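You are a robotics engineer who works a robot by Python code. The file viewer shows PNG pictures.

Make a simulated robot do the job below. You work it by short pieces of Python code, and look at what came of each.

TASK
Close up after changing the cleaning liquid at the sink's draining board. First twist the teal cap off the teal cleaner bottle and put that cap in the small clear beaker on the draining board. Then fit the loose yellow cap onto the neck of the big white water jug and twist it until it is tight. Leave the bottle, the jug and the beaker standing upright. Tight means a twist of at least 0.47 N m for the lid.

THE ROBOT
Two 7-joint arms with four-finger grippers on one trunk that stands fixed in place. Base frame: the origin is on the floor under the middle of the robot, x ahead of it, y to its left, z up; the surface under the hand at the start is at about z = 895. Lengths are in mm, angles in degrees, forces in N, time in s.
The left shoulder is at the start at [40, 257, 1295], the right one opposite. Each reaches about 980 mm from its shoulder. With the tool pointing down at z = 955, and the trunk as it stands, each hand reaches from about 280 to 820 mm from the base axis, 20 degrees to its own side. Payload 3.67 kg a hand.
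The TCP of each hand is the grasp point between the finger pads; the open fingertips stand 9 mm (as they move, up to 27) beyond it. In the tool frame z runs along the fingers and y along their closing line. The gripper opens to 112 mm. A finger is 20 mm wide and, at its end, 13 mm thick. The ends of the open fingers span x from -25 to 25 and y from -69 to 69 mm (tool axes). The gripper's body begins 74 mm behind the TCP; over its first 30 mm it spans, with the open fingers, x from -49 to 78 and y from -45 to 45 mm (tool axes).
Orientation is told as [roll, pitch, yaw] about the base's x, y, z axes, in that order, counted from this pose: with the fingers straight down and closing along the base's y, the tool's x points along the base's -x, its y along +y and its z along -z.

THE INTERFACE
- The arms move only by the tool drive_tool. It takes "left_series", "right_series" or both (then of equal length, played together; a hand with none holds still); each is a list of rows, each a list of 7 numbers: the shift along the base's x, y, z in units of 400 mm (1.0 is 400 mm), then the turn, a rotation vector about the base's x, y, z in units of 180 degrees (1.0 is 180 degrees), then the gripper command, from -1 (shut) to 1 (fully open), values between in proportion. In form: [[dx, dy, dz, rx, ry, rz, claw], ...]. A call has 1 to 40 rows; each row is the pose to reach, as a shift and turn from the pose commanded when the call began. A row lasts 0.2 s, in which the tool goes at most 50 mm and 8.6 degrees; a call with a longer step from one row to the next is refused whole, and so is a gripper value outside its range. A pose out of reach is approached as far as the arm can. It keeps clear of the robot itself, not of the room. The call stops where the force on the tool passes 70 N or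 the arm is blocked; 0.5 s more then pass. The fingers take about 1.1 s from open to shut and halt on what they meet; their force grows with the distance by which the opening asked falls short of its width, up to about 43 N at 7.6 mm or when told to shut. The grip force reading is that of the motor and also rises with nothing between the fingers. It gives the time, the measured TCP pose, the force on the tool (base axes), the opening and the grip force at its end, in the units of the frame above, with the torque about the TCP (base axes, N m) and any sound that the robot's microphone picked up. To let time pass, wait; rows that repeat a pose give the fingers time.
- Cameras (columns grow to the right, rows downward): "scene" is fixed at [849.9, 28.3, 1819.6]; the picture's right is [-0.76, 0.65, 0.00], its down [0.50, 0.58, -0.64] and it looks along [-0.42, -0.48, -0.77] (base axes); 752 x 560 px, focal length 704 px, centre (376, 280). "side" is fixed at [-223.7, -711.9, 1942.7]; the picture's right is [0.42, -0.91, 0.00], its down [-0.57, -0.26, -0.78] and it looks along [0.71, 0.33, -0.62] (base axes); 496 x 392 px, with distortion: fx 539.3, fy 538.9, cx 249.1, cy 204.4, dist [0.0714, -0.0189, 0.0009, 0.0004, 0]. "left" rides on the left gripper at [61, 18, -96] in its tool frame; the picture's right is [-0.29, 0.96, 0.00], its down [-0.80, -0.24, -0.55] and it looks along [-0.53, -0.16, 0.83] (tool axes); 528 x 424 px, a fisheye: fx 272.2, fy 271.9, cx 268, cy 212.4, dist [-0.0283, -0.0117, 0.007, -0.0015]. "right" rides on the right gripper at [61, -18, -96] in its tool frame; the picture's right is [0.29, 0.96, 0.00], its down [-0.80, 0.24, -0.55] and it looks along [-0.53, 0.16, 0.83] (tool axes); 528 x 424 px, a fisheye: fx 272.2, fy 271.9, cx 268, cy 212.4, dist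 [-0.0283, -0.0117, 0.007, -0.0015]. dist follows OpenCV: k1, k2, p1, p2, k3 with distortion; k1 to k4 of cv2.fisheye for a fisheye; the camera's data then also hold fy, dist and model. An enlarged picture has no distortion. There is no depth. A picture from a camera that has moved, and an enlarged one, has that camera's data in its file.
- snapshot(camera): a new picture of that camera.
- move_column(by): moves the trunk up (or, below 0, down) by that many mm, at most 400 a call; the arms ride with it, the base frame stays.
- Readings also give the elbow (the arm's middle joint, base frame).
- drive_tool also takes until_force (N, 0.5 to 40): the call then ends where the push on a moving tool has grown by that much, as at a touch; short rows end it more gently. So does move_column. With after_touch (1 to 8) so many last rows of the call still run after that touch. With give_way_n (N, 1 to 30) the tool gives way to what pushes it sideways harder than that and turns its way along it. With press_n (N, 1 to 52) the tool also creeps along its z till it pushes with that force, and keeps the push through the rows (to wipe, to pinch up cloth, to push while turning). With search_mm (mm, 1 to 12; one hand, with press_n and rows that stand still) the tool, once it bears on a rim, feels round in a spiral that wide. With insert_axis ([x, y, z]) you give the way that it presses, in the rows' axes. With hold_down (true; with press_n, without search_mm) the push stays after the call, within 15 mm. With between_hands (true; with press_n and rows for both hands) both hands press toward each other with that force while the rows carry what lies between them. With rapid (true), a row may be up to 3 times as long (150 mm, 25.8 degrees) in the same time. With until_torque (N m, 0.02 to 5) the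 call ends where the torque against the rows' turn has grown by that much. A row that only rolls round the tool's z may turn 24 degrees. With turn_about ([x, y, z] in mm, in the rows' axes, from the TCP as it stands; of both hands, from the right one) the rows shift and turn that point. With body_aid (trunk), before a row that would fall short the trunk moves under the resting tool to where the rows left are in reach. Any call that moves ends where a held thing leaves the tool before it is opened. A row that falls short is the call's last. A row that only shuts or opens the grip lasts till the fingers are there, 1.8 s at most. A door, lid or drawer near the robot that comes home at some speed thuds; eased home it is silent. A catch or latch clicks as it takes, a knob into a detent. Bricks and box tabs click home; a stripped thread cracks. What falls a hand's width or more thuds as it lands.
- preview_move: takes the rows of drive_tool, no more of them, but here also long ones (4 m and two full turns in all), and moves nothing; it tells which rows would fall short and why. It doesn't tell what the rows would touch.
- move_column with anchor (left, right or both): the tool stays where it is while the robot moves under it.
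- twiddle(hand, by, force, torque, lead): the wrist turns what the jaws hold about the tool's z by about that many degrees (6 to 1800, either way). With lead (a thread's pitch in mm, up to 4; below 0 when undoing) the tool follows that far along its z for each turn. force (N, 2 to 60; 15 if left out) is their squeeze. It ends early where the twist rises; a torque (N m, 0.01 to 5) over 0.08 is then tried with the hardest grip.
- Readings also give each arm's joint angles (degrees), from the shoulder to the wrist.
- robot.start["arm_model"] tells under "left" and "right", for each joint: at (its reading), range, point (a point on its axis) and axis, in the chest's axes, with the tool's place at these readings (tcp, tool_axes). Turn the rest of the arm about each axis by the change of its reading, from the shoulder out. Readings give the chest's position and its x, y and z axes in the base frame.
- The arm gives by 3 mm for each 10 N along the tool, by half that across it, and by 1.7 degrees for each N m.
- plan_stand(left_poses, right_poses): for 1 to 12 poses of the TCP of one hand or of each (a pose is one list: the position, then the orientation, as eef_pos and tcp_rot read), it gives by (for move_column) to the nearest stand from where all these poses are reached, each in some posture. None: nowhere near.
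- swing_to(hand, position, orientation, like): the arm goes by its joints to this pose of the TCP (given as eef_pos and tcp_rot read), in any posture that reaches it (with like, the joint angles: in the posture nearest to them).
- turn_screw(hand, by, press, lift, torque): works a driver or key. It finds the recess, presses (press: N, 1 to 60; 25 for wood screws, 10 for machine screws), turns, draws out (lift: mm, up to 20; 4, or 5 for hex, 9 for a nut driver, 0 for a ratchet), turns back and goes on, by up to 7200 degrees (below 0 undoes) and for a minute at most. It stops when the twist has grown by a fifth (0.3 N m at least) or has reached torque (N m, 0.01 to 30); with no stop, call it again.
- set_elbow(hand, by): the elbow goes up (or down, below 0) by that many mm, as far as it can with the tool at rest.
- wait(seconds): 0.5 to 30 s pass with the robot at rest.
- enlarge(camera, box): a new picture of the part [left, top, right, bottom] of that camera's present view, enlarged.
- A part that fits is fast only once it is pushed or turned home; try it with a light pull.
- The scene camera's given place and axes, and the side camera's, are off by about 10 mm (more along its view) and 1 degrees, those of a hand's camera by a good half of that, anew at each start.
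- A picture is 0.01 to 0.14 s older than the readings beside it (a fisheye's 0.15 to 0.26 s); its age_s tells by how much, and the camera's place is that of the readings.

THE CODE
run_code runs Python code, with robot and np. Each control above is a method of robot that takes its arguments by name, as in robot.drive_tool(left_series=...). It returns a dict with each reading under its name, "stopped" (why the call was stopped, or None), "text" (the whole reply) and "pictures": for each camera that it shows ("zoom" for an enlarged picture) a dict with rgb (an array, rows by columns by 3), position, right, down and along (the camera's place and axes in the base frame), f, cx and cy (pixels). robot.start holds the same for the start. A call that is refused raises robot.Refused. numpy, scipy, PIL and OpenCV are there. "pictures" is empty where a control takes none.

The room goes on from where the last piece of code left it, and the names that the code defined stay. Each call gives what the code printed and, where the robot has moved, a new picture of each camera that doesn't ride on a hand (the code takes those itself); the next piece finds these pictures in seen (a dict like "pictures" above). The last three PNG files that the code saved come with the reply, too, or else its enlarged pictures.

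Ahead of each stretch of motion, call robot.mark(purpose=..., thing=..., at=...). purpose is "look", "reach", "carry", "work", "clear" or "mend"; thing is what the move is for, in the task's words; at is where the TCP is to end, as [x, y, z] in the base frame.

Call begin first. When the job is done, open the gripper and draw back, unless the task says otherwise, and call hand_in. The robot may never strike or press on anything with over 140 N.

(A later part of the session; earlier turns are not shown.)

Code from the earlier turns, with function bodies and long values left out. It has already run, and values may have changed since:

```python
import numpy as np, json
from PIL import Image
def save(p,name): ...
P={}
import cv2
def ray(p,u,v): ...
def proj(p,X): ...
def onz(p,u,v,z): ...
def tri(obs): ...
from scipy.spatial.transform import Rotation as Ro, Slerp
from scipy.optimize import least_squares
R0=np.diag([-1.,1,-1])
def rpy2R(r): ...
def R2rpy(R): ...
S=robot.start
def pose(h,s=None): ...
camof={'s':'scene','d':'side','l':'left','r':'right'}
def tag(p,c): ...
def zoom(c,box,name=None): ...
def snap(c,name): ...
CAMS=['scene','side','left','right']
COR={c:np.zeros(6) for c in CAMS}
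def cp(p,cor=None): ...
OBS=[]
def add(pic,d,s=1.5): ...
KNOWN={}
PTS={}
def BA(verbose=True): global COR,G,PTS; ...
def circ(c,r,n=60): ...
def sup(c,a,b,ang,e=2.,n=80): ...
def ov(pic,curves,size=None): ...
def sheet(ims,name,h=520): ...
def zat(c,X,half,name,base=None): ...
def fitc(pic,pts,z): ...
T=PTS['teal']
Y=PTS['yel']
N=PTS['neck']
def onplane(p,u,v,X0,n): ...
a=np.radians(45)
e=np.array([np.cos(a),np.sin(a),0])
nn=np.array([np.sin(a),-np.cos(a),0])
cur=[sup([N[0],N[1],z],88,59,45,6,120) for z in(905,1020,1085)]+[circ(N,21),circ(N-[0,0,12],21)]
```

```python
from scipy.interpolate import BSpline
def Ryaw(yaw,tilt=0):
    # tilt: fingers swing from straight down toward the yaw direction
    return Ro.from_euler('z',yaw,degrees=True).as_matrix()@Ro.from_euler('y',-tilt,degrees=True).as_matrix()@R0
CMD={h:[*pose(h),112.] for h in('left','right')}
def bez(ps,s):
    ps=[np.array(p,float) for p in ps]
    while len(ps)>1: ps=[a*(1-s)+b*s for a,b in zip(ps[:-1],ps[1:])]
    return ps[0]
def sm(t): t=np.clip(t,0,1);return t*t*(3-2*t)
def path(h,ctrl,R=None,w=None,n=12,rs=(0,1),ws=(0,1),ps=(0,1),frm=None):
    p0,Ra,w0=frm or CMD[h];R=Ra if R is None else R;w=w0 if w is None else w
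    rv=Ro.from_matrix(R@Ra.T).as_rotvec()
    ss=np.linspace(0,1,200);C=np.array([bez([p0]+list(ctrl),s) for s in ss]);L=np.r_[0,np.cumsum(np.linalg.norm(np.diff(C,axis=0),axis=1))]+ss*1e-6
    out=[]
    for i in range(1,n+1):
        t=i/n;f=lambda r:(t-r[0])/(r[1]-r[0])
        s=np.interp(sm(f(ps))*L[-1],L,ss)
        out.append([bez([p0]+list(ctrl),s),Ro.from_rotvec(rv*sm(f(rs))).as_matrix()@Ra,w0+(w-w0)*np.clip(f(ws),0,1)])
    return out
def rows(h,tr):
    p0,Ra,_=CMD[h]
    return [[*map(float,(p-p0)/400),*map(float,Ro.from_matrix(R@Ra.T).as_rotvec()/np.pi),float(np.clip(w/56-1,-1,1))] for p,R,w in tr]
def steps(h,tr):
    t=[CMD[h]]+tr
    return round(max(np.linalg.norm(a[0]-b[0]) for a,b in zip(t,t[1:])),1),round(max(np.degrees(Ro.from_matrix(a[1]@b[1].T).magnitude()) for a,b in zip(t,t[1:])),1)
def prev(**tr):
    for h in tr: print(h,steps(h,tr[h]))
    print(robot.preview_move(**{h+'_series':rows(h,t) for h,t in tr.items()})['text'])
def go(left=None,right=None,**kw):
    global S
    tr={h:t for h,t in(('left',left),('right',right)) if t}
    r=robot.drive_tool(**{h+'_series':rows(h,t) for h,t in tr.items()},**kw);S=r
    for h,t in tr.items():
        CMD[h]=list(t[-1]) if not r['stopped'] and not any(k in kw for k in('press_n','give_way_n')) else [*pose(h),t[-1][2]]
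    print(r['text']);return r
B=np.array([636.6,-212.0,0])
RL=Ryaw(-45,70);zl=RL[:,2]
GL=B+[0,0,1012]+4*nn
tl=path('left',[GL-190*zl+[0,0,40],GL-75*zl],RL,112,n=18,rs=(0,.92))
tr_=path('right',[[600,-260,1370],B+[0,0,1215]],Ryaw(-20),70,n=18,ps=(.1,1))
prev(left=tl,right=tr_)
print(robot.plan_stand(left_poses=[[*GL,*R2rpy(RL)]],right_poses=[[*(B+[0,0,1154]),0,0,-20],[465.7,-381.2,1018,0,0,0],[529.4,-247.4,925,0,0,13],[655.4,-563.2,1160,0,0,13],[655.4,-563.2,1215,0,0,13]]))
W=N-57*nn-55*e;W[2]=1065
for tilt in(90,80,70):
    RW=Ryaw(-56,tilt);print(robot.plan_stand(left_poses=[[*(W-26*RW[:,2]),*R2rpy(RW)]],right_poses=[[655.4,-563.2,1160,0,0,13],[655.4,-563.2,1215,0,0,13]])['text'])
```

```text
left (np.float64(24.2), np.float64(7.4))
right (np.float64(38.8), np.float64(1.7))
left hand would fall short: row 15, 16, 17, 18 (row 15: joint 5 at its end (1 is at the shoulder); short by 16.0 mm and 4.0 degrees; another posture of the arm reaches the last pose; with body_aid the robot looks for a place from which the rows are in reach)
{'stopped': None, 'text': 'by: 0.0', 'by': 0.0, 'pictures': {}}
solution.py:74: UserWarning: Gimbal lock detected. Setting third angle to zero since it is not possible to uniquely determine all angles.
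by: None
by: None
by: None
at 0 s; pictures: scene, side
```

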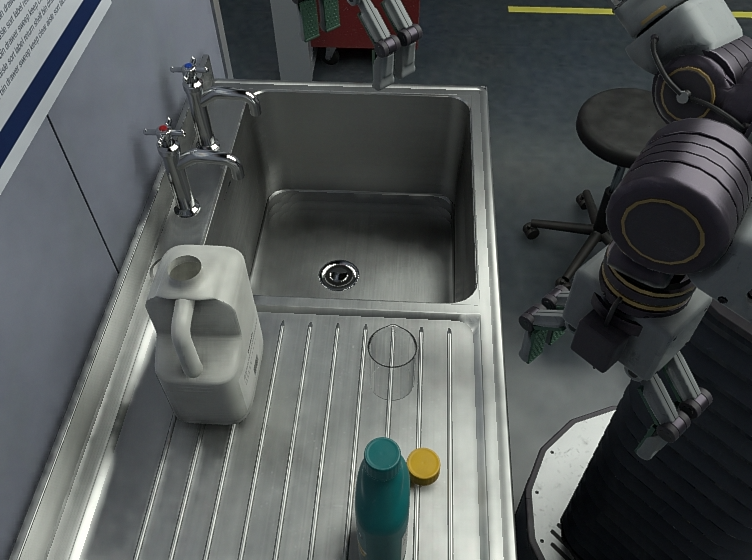

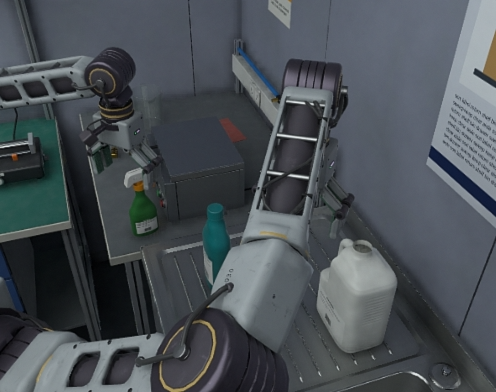

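```python
AM=robot.start['arm_model']
def fk(h,q,dz=0,full=False):
    m=AM[h];R=np.eye(3);t=np.zeros(3);J=[]
    for i in range(7):
        p=np.array(m['point'][i]);ax=np.array(m['axis'][i]);ax=ax/np.linalg.norm(ax)
        J.append(R@p+t)
        Ri=Ro.from_rotvec(ax*np.radians(q[i]-m['at'][i])).as_matrix()
        t=R@(p-Ri@p)+t;R=R@Ri
    C=np.array(S['chest axes']).T;c=np.array(S['chest position'])+[0,0,dz]
    p=C@(R@np.array(m['tcp'])+t)+c;RR=C@R@np.array(m['tool_axes']).T
    return (p,RR,[C@j+c for j in J]) if full else (p,RR)
print(fk('left',S['left_joint angles']))
rg=np.array(AM['left']['range'])
for name,X in [('wedge',N-57*nn-55*e),('handle',N+72*e),('notch',N+40*e-45*nn),('front+',N-57*nn+55*e)]:
    X=X.copy();X[2]=1065
    for dz in(0,-100,-200):
        def f(q):
            p,R=fk('left',q,dz);return p+27*R[:,2]-X
        s=least_squares(f,[80,-10,-80,40,0,10,0],bounds=(rg[:,0],rg[:,1]));print(name,dz,np.linalg.norm(s.fun).round(),s.x.round())
for tilt in(65,60,55):
    RL=Ryaw(-45,tilt);zl=RL[:,2]
    print(tilt);prev(left=path('left',[GL-200*zl,GL-100*zl,GL],RL,112,n=20,rs=(0,.8)))
```

```text
(array([ 496.7704993 ,  -80.34965018, 1297.31089904]), array([[-1.00002354, -0.00007691,  0.0041439 ],
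       [-0.00014945,  1.00000752, -0.00118867],
       [-0.00414482, -0.00118746, -1.00003101]]))
wedge 0 56.0 [ 67. -23. -91.  49. 164.   4. -28.]
wedge -100 45.0 [ 76. -23. -90.  51.  -0.  -5.  32.]
wedge -200 40.0 [ 87. -23. -90.  52.  -0.  -5.  13.]
handle 0 70.0 [ 71. -23. -90.  38.  -0.  -5. 166.]
handle -100 56.0 [  79.  -23.  -90.   40.   -0.   -5. -108.]
handle -200 49.0 [ 87. -23. -90.  41.  -0.  -5. -77.]
notch 0 35.0 [ 69. -23. -90.  42.  -0.  -5.  41.]
notch -100 21.0 [  78.  -23.  -90.   44.   -0.   -5. -132.]
notch -200 15.0 [ 87. -23. -90.  45.  -0.  -5. -89.]
front+ 0 19.0 [ 69. -23. -90.  41.  -0.  -5.  35.]
front+ -100 5.0 [ 78. -23. -90.  43.  -0.  -5.  71.]
front+ -200 0.0 [ 87. -23. -91.  43. -34.  -3. -83.]
65
left (np.float64(27.3), np.float64(7.3))
every row is in reach
60
left (np.float64(26.8), np.float64(6.9))
every row is in reach
55
left (np.float64(26.3), np.float64(6.5))
every row is in reach
at 0 s; pictures: scene, side
```

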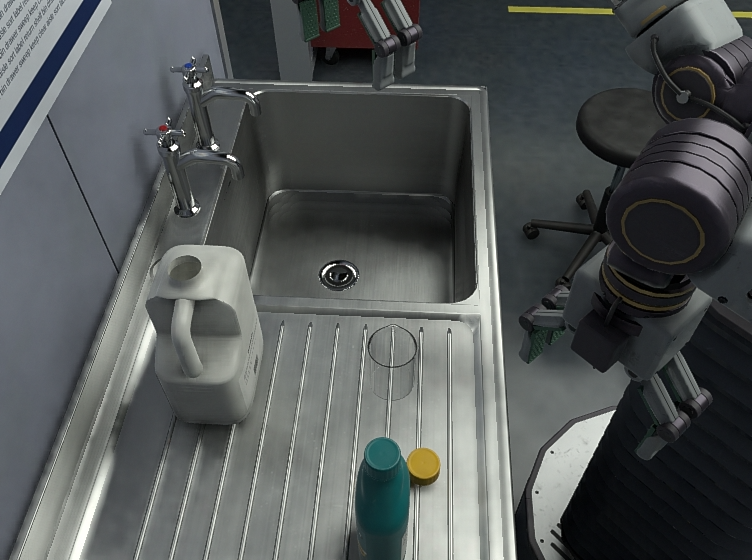

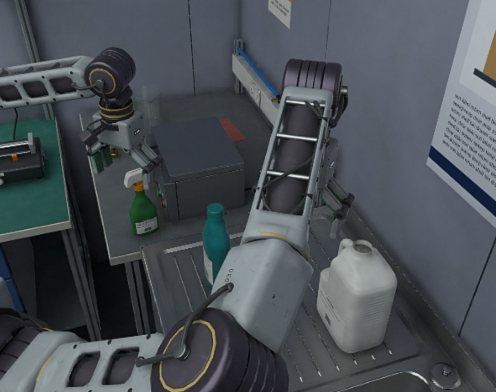

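```python
RL=Ryaw(-45,62);zl=RL[:,2];GL=B+[0,0,1015]
tl=path('left',[GL-190*zl,GL-70*zl],RL,112,n=25,rs=(0,.75),ps=(0,.9))
tr_=path('right',[[630,-225,1350],B+[0,0,1205]],Ryaw(-135),66,n=25,ps=(.08,1))
prev(left=tl,right=tr_)
def axpts(p,R): return np.array([p-R[:,2]*s for s in range(0,261,20)]+[p+R@[70,0,-100]])
print([int(np.min(np.linalg.norm(axpts(a[0],a[1])[:,None]-axpts(b[0],b[1])[None],axis=2))) for a,b in zip(tl,tr_)])
G1=B+[0,0,1153]
t2=tr_[3::3]+[[G1,Ryaw(y),30] for y in range(-135,190,20)]
l2=tl[3::3]+[[GL,RL,100]]*17
prev(left=l2,right=t2)
```

```text
left (np.float64(19.1), np.float64(6.0))
right (np.float64(28.1), np.float64(8.1))
every row is in reach
[415, 417, 418, 416, 409, 395, 379, 365, 352, 343, 336, 330, 317, 304, 290, 275, 260, 245, 229, 213, 198, 185, 176, 169, 167]
left (np.float64(70.0), np.float64(17.8))
right (np.float64(83.2), np.float64(24.0))
right hand would fall short: row 25 (row 25: joint 2, 7 at its end (1 is at the shoulder); short by 2.0 mm and 40.0 degrees; another posture of the arm reaches the last pose; with body_aid the robot looks for a place from which the rows are in reach)
at 0 s; pictures: scene, side
```

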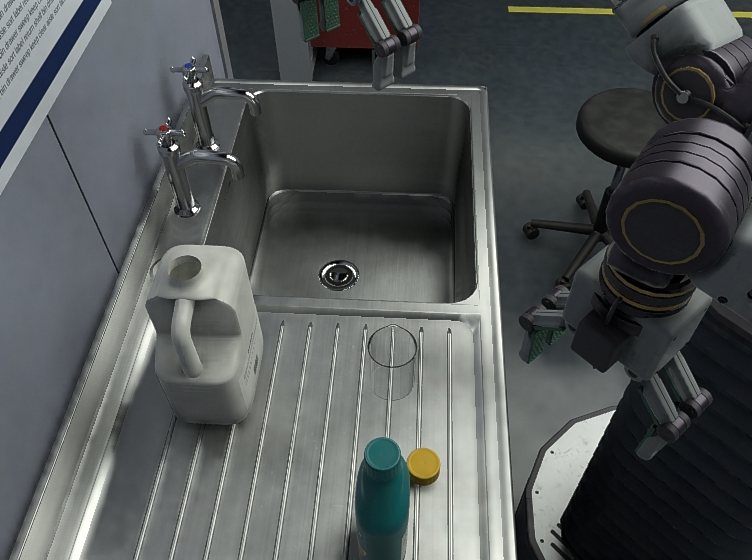

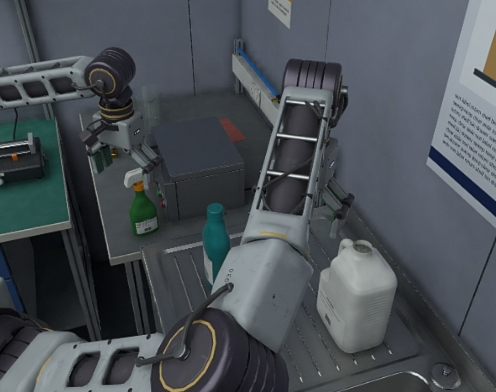

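```python
robot.mark(purpose='reach',thing='teal cleaner bottle and its teal cap',at=[float(v) for v in G1])
go(left=tl,right=tr_)
snap('left','l1');snap('right','r1')
cur=[circ(T-[0,0,1],19),circ(T-[0,0,25],19),sup([T[0],T[1],900],50,29,45,2.6),sup([T[0],T[1],1015],50,29,45,2.6)]
zat('right',T,60,'r1z','r1')
sheet([ov('l1',cur),ov('r1',cur)],'o1',640);sheet([ov('r1z',cur)],'o2',528)
```

```text
time_s: 6.4
left_eef_pos: [591.0, -167.7, 1048.6]
left_tcp_rot: [-0.5, -62.0, -44.7]
left_wrist_force: [-0.5, 0.3, 0.4]
left_torque: [-0.02, 0.04, -0.03]
left_width: 112.4
left_gripper_force: 0.0
left_joint angles: [81.6, 21.8, -100.5, 103.7, -160.8, 39.7, -106.7]
left_elbow: [373.4, 357.7, 1239.5]
right_eef_pos: [635.9, -210.8, 1206.2]
right_tcp_rot: [-0.2, -0.2, -134.9]
right_wrist_force: [0.5, 0.3, 0.2]
right_torque: [0.0, -0.02, 0.03]
right_width: 65.0
right_gripper_force: 0.0
right_joint angles: [-53.6, 146.2, 55.5, 82.4, 121.1, -83.3, 172.4]
right_elbow: [298.3, -427.2, 1461.5]
left joints allow a turn about the tool's z of: [80.0, -350.0]
right joints allow a turn about the tool's z of: [0.0, -340.0]
trunk travel left (down, up): [-415.0, 98.0]
chest position: [7.0, -0.9, 1294.4]
chest axes: [[1.0, 0.0, -0.005], [0.0, 1.0, 0.0009], [0.005, -0.0009, 1.0]]
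at 6 s; pictures: scene, side, r1.png, o1.png, o2.png
```

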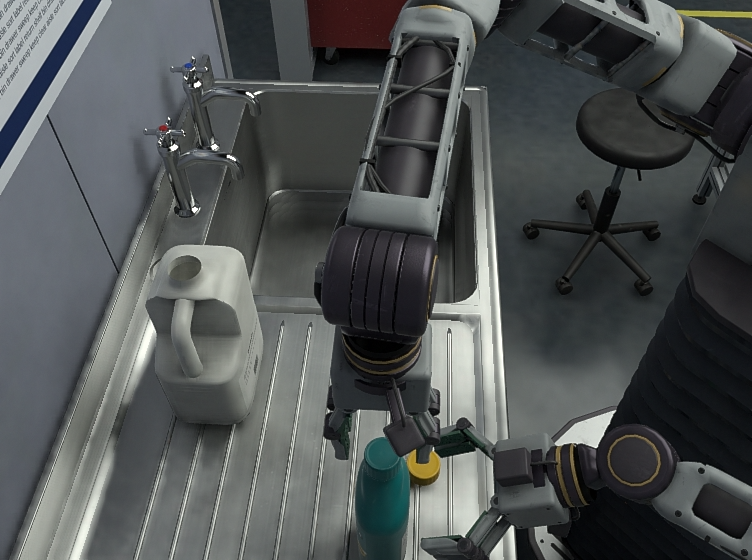

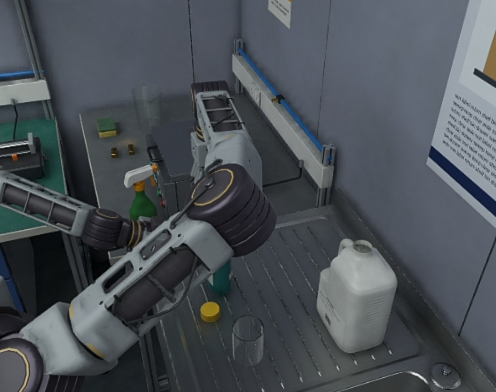

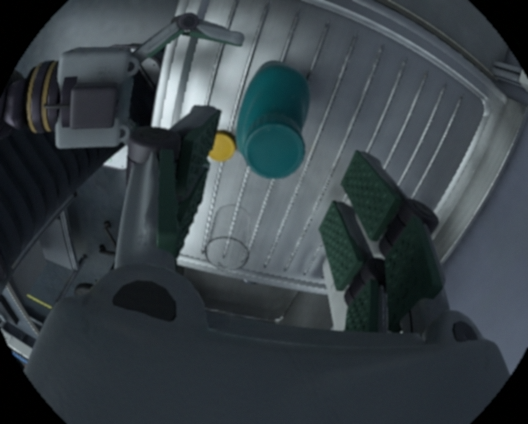

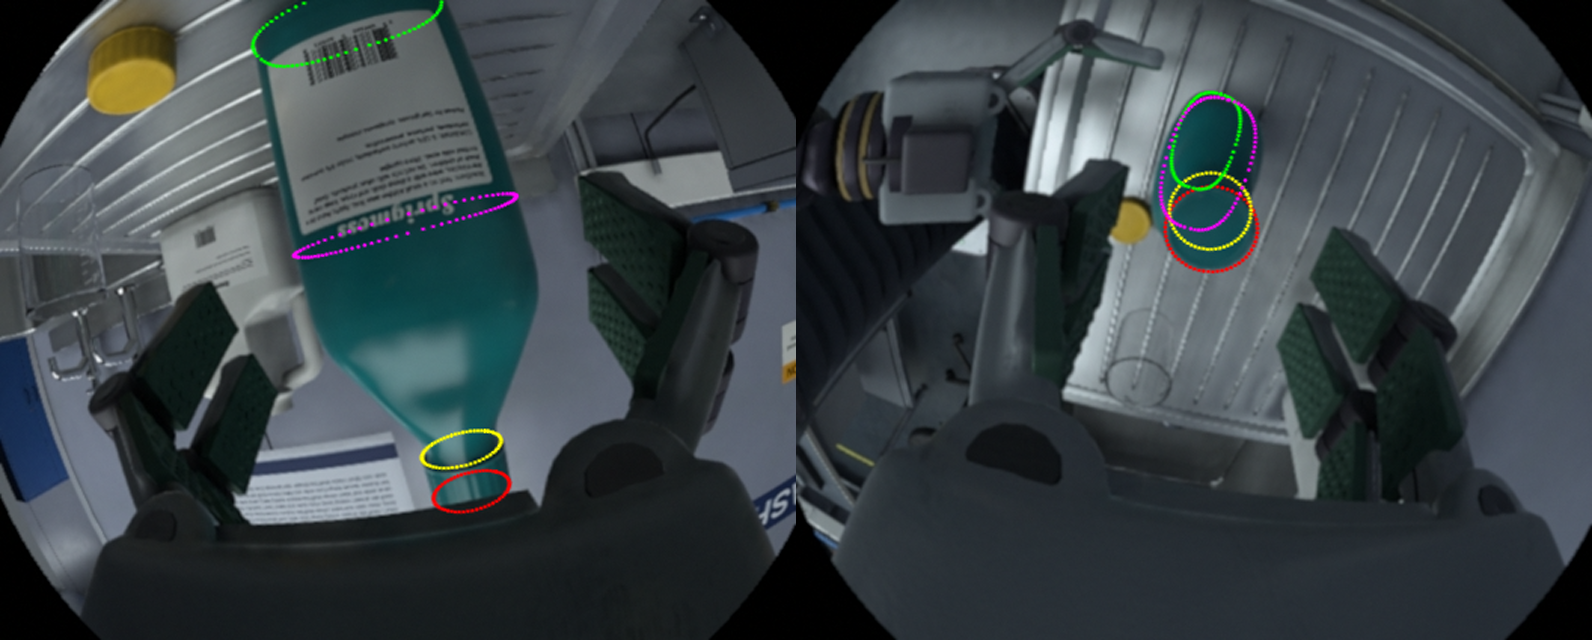

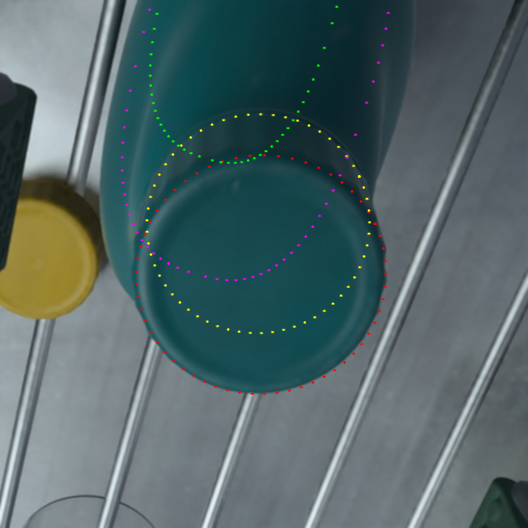

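```python
zoom('scene',[410,410,610,560],'s_l1')
zoom('right',[20,20,180,180],'r1_l')
zat('left',Y-[0,0,10],50,'l1y','l1')
sheet([ov('l1y',[circ(Y,23),circ(Y-[0,0,20],23)])],'o1',700)
```

```text
at 6 s; pictures: s_l1.png, r1_l.png, o1.png
```

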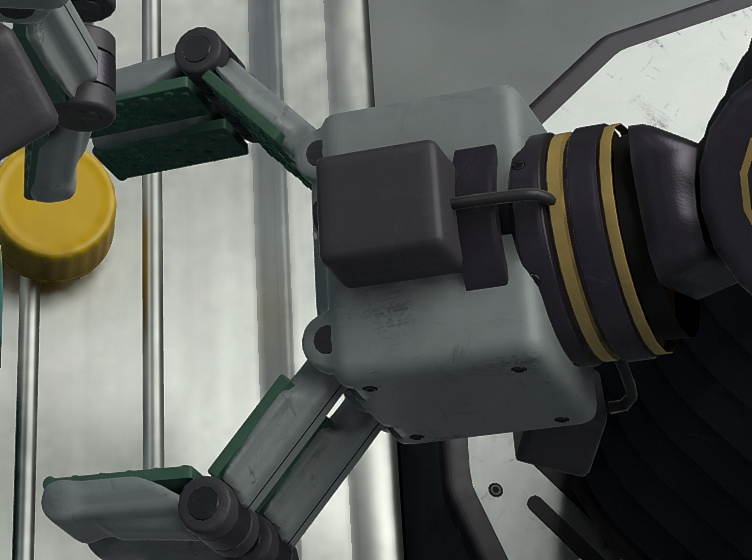

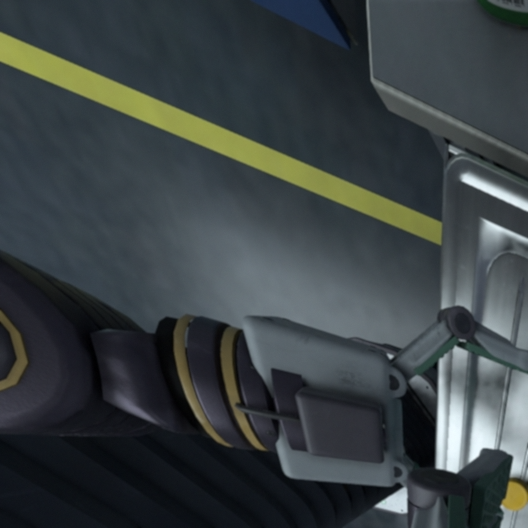

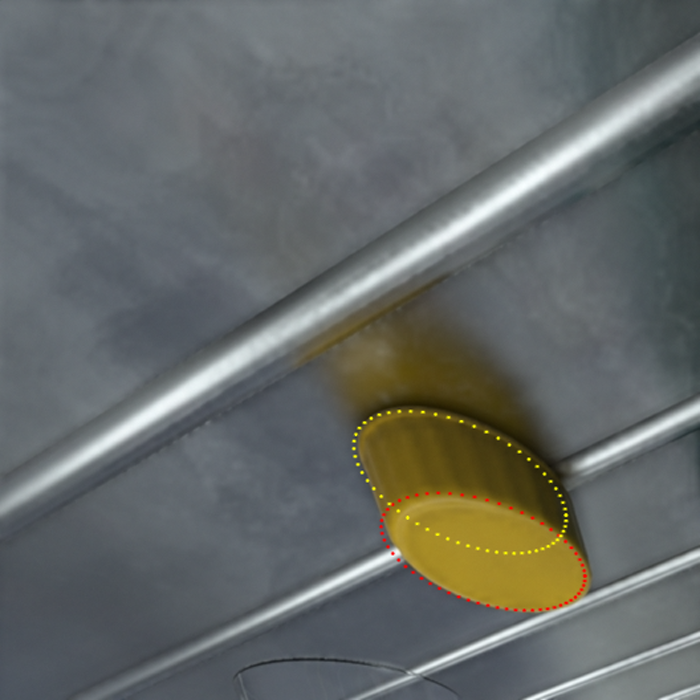

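```python
p,R=pose('left')
for s,r in [((318,158),(381,461)),((322,258),(381,409)),((432,143),(309,451)),((442,241),(304,397))]:
    X,er=tri([(cp('s_l1'),*s),(cp('r1_l'),*r)]);t=R.T@(X-p);W=GL+RL@t;print(t.round(),er,'at grasp: h',((W-B)@nn).round(),'z',W[2].round())
print(fitc('r1z',[(135,275),(386,272),(260,393),(262,157),(170,358),(350,358)],1143))
```

```text
[-50. -12. -87.] [0.7, 0.7] at grasp: h -53.0 z 1100.0
[-48.  17. -85.] [1.2, 1.2] at grasp: h -53.0 z 1098.0
[ -49.  -11. -120.] [0.5, 0.5] at grasp: h -83.0 z 1114.0
[ -43.   14. -118.] [0.5, 0.5] at grasp: h -84.0 z 1108.0
(array([ 636.3, -212.4,   19. ]), array([ 0.2,  0.1, -0.2, -0.2,  0. ,  0.1]))
at 6 s; pictures: none, as the robot has not moved
```

```python
G1=np.array([636.8,-213.2,1151.5])
tl=path('left',[GL],n=8);tl+= [[GL,RL,104],[GL,RL,98],[GL,RL,92],[GL,RL,92]]
tr_=path('right',[G1],n=12)
robot.mark(purpose='reach',thing='teal cleaner bottle',at=[float(v) for v in GL])
go(left=tl,right=tr_)
snap('left','l2');snap('right','r2')
zat('right',T,80,'r2z','r2')
sheet([ov('l2',cur),ov('r2',cur)],'o1',640);sheet([ov('r2z',cur[:2])],'o2',528)
```

```text
time_s: 9.1
left_eef_pos: [635.5, -211.1, 1016.3]
left_tcp_rot: [-0.4, -61.9, -44.9]
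left_wrist_force: [2.0, 1.4, -0.6]
left_torque: [0.03, -0.01, 0.04]
left_width: 98.9
left_gripper_force: 38.9
left_joint angles: [79.2, 12.5, -101.1, 88.7, -160.3, 34.2, -108.0]
left_elbow: [383.0, 302.9, 1223.4]
right_eef_pos: [635.7, -211.1, 1152.3]
right_tcp_rot: [-0.2, -0.2, -134.9]
right_wrist_force: [-1.7, -0.4, -0.5]
right_torque: [-0.02, 0.0, 0.01]
right_width: 65.0
right_gripper_force: 0.1
right_joint angles: [-55.5, 146.1, 51.8, 85.2, 120.2, -77.3, 173.0]
right_elbow: [303.9, -429.2, 1454.3]
left joints allow a turn about the tool's z of: [80.0, -350.0]
right joints allow a turn about the tool's z of: [0.0, -340.0]
trunk travel left (down, up): [-415.0, 98.0]
chest position: [7.8, -1.6, 1291.7]
chest axes: [[1.0, 0.0001, -0.0057], [-0.0001, 1.0, 0.0011], [0.0057, -0.0011, 1.0]]
at 9 s; pictures: scene, side, r2.png, o1.png, o2.png
```

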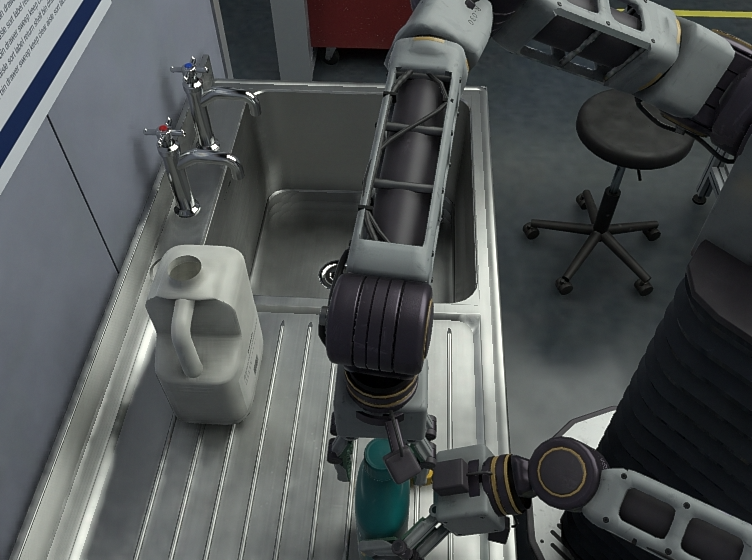

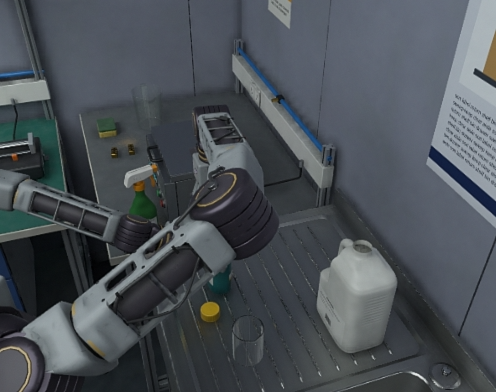

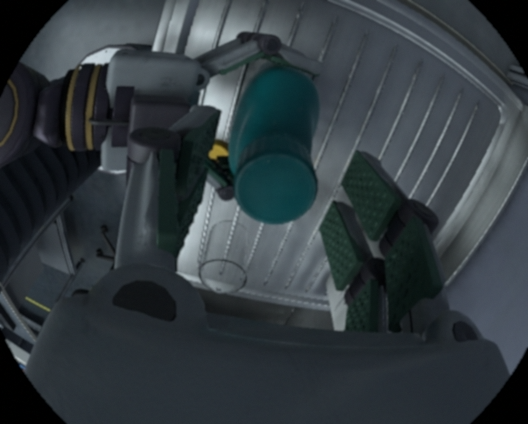

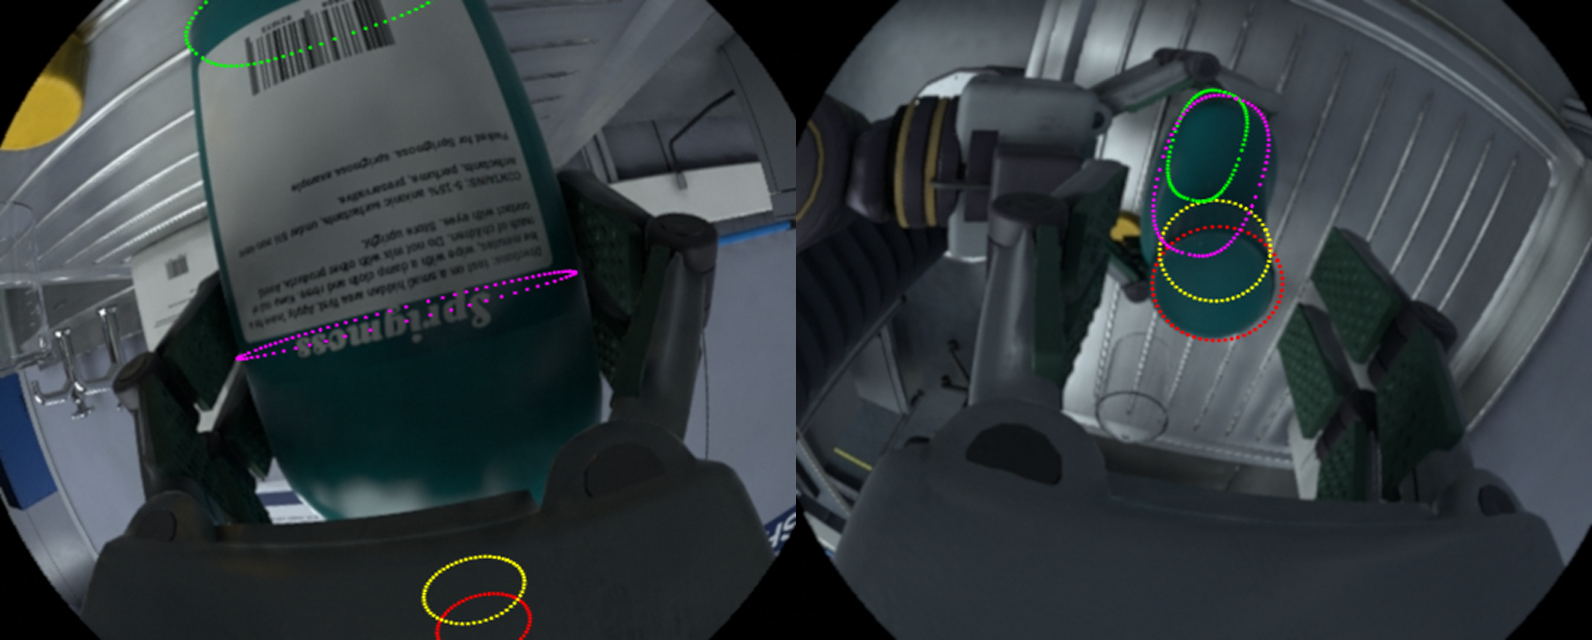

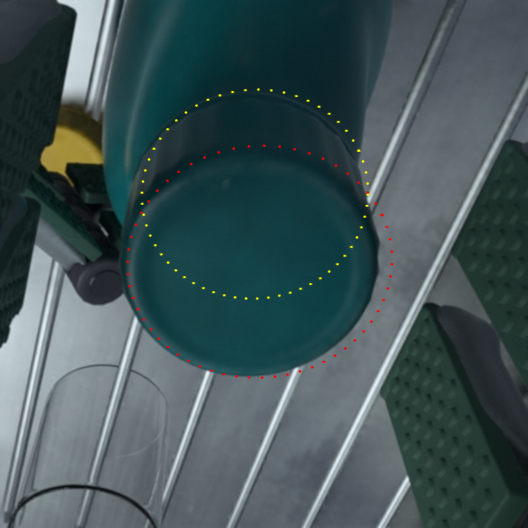

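```python
p,R=pose('right')
for z in(1143,1141,1139):
    c,er=fitc('r2z',[(121,270),(378,250),(245,376),(160,346),(335,343),(250,152)],z);print(z,c,er,R.T@(np.array([c[0],c[1],z])-p))
```

```text
1143 [ 634.9 -211.9   18.5] [-0.   0.3  0.1  0.1 -0.3 -0.1] [-1.09889918  0.03050204  9.30384277]
1141 [ 634.4 -212.9   18.9] [-0.   0.3  0.1  0.1 -0.3 -0.1] [-2.15318703  0.38919574 11.30629525]
1139 [ 634.  -213.9   19.2] [-0.   0.3  0.1  0.1 -0.3 -0.1] [-3.13688816  0.81872214 13.30825408]
at 9 s; pictures: none, as the robot has not moved
```

```python
robot.mark(purpose='work',thing='teal cap',at=[float(v) for v in G1+[0,0,3]])
G2=G1+[-.8,-.8,0]
t=[[G2,Ryaw(-135),0]]*2+[[G2+[0,0,3*d/360],Ryaw(-135+d),0] for d in(3,8,15,23,31,39,47,55)]
go(right=t)
snap('right','r3');zat('right',T,80,'r3z','r3');sheet([ov('r3',[]),ov('r3z',cur[:2])],'o1')
```

```text
time_s: 11.7
left_eef_pos: [634.3, -211.5, 1016.1]
left_tcp_rot: [-0.3, -61.8, -44.7]
left_wrist_force: [-0.2, 2.2, -0.2]
left_torque: [0.02, 0.03, 0.09]
left_width: 98.9
left_gripper_force: 38.3
left_joint angles: [79.3, 12.5, -101.1, 88.8, -160.2, 34.3, -108.1]
left_elbow: [384.1, 304.1, 1222.7]
right_eef_pos: [635.9, -213.4, 1153.5]
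right_tcp_rot: [0.0, -0.2, -80.0]
right_wrist_force: [1.4, -1.4, 2.6]
right_torque: [-0.09, -0.05, -0.04]
right_width: 38.2
right_gripper_force: 42.8
right_joint angles: [-58.3, 144.1, 56.5, 85.7, 116.1, -79.6, 119.8]
right_elbow: [305.8, -441.1, 1437.9]
right joints allow a turn about the tool's z of: [50.0, -290.0]
trunk travel left (down, up): [-415.0, 98.0]
chest position: [7.5, -1.9, 1291.8]
chest axes: [[1.0, 0.0, -0.0055], [0.0001, 1.0, 0.0013], [0.0055, -0.0013, 1.0]]
at 12 s; pictures: scene, side, r3.png, o1.png
```

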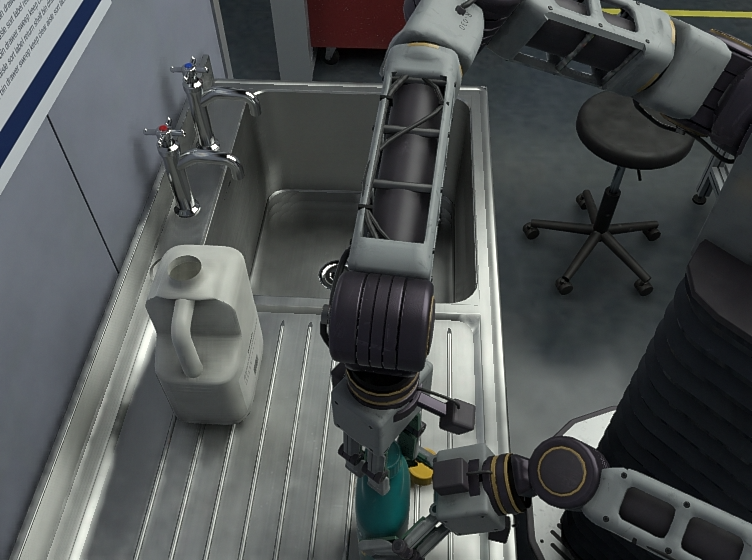

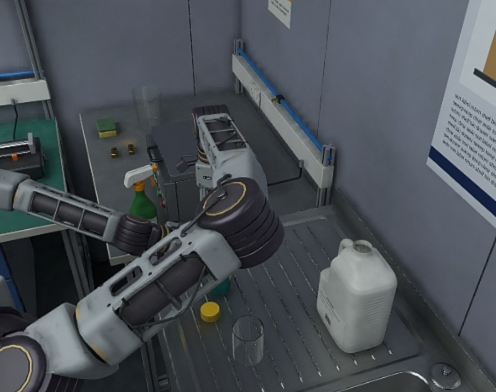

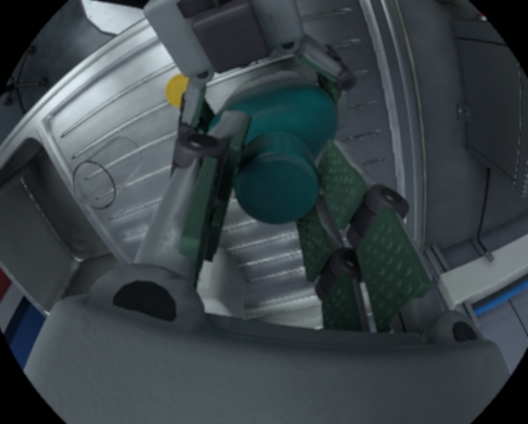

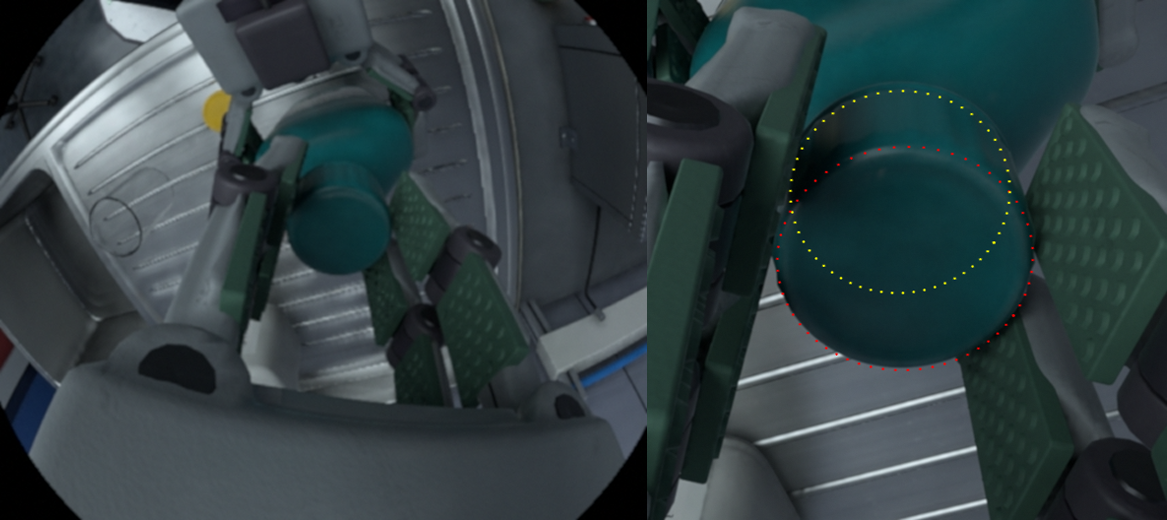

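```python
p0=CMD['right'][0].copy()
ds=np.linspace(0,275,34)[1:]
t=[[p0+[0,0,3.6*d/360],Ryaw(-80+d),0] for d in ds]
prev(right=t)
go(right=t)
snap('right','r4');zat('right',T,80,'r4z','r4');zat('scene',T,45,'s4z');sheet([ov('r4',[]),ov('r4z',cur[:2]),ov('s4z',cur[:2])],'o1')
```

```text
right (np.float64(0.1), np.float64(8.3))
right hand would fall short: row 22, 23, 24, 25, 26, 27, 28, 29, 30, 31, 32, 33 (row 22: joint 2, 7 at its end (1 is at the shoulder); short by 2.0 mm and 122.0 degrees; another posture of the arm reaches the last pose; with body_aid the robot looks for a place from which the rows are in reach)
time_s: 18.7
left_eef_pos: [634.3, -211.7, 1016.1]
left_tcp_rot: [-0.3, -61.8, -44.7]
left_wrist_force: [1.0, -0.1, -0.3]
left_torque: [0.03, 0.08, -0.03]
left_width: 98.9
left_gripper_force: 38.6
left_joint angles: [79.2, 12.5, -101.1, 88.7, -160.3, 34.3, -108.0]
left_elbow: [384.7, 299.3, 1222.5]
right_eef_pos: [635.8, -213.6, 1156.6]
right_tcp_rot: [0.2, -0.1, -164.7]
right_wrist_force: [-0.8, -0.3, 0.2]
right_torque: [0.02, -0.04, 0.02]
right_width: 38.2
right_gripper_force: 42.6
right_joint angles: [-63.0, 141.9, 63.9, 85.4, 111.4, -83.6, -154.1]
right_elbow: [307.8, -449.4, 1417.0]
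right joints allow a turn about the tool's z of: [330.0, -10.0]
trunk travel left (down, up): [-415.0, 98.0]
chest position: [7.5, -1.9, 1291.8]
chest axes: [[1.0, 0.0, -0.0055], [0.0, 1.0, 0.0013], [0.0055, -0.0013, 1.0]]
at 19 s; pictures: scene, side, r4.png, o1.png
```

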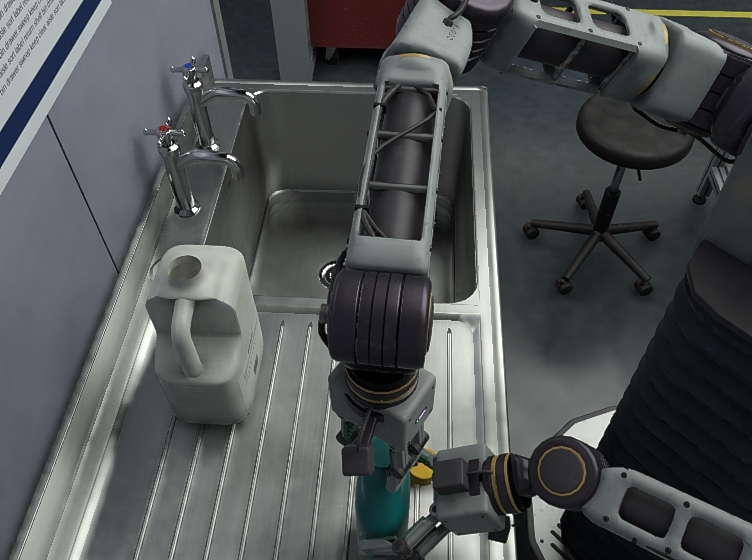

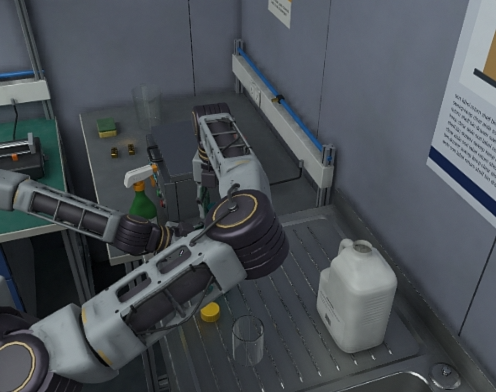

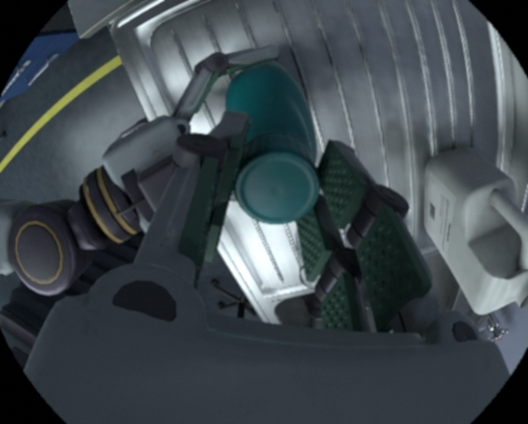

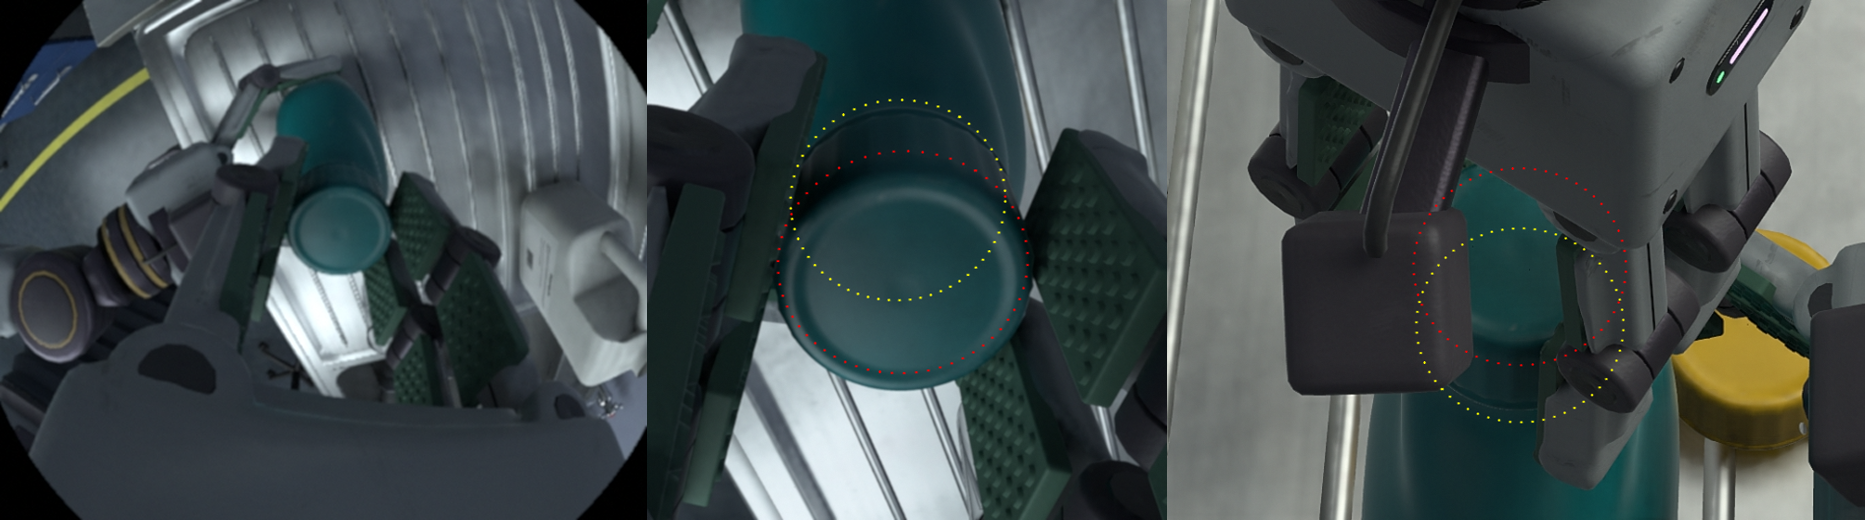

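```python
p0=CMD['right'][0].copy();Rc=CMD['right'][1]
robot.mark(purpose='work',thing='teal cap',at=[float(v) for v in p0+[0,0,26]])
t=[[p0+[0,0,d],Rc,0] for d in(1,2,3.2,4.6,6.5,9,13,17.5,22,26)]
r=go(right=t,until_force=5)
print(r['stopped'])
snap('right','r5');zat('scene',T,45,'s5z');sheet([ov('r5',[]),ov('s5z',cur[:2])],'o1')
```

```text
time_s: 21.0
left_eef_pos: [634.3, -211.7, 1016.2]
left_tcp_rot: [-0.5, -61.9, -44.8]
left_wrist_force: [1.0, -0.8, -0.7]
left_torque: [-0.03, 0.07, 0.02]
left_width: 98.9
left_gripper_force: 38.8
left_joint angles: [79.2, 12.5, -101.1, 88.7, -160.4, 34.3, -108.0]
left_elbow: [384.7, 299.3, 1222.5]
right_eef_pos: [636.0, -212.5, 1184.3]
right_tcp_rot: [0.2, -0.2, -164.8]
right_wrist_force: [0.4, -0.7, 0.8]
right_torque: [0.01, 0.0, 0.0]
right_width: 0.2
right_gripper_force: 34.6
right_joint angles: [-61.2, 142.3, 64.6, 84.2, 112.7, -85.9, -154.5]
right_elbow: [306.1, -446.0, 1424.4]
right joints allow a turn about the tool's z of: [330.0, -10.0]
trunk travel left (down, up): [-415.0, 98.0]
chest position: [7.5, -1.8, 1291.8]
chest axes: [[1.0, 0.0, -0.0055], [0.0, 1.0, 0.0012], [0.0055, -0.0012, 1.0]]
stopped in row 10 (right hand): the held thing left the tool; the commanded pose is now the measured one
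stopped in row 10 (right hand): the held thing left the tool; the commanded pose is now the measured one
at 21 s; pictures: scene, side, r5.png, o1.png
```

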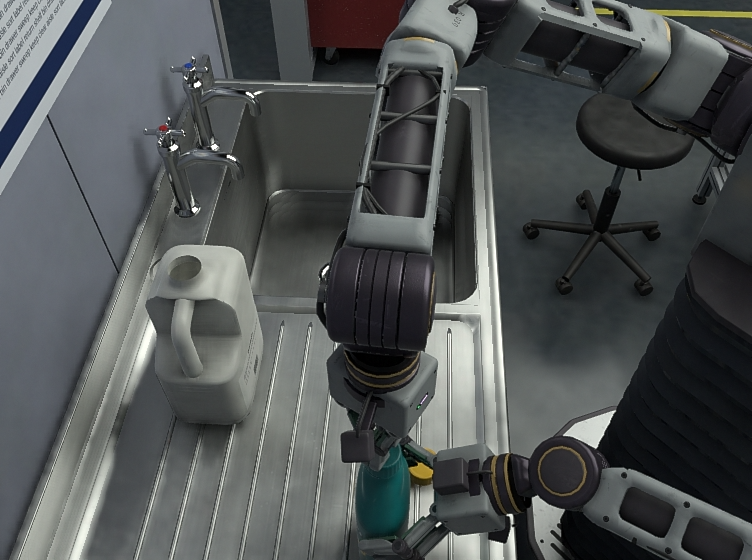

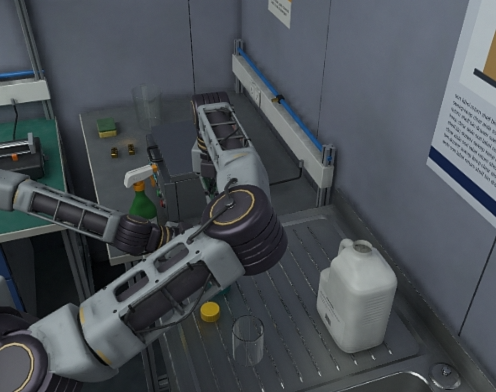

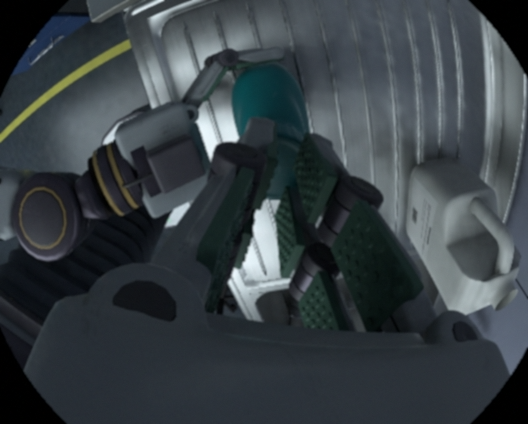

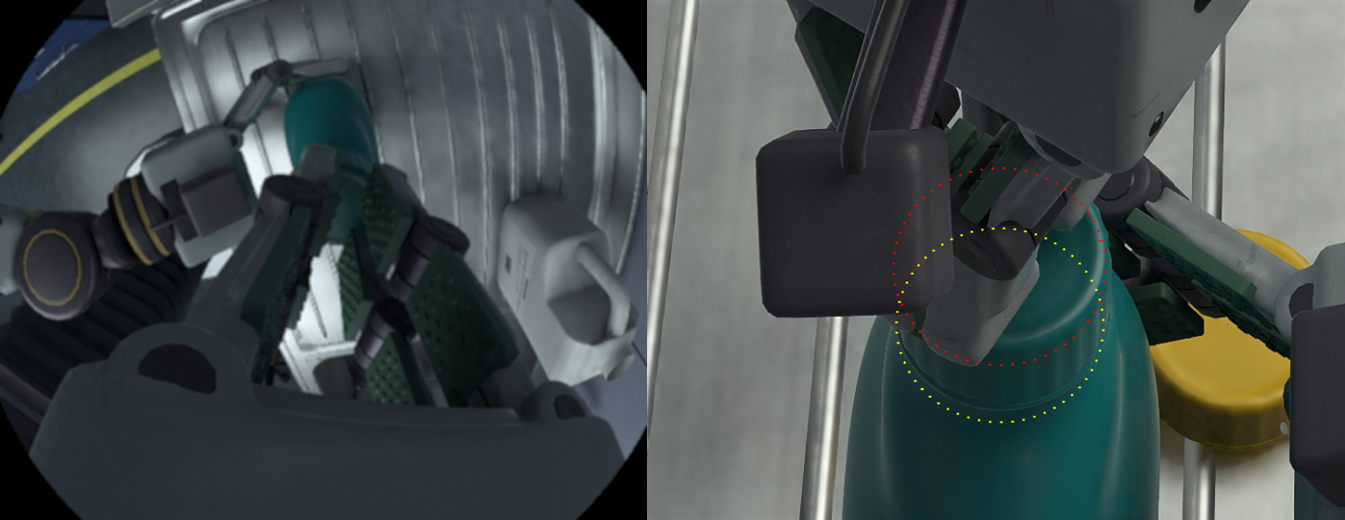

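```python
snap('left','l5')
a=P['l2']['rgb'];b=P['l5']['rgb']
g=lambda x:cv2.cvtColor(x[10:240,150:340],cv2.COLOR_RGB2GRAY).astype(np.float32)
print(cv2.phaseCorrelate(g(a),g(b)))
zoom('scene',[310,400,490,560],'s_bot5')
sheet([a,b],'o1');sheet([P['s_bot']['rgb'],P['s_bot5']['rgb']],'o2')
```

```text
((-0.0015535170961555878, -0.06690280307985574), 0.9430991033713023)
at 21 s; pictures: s_bot5.png, o1.png, o2.png
```

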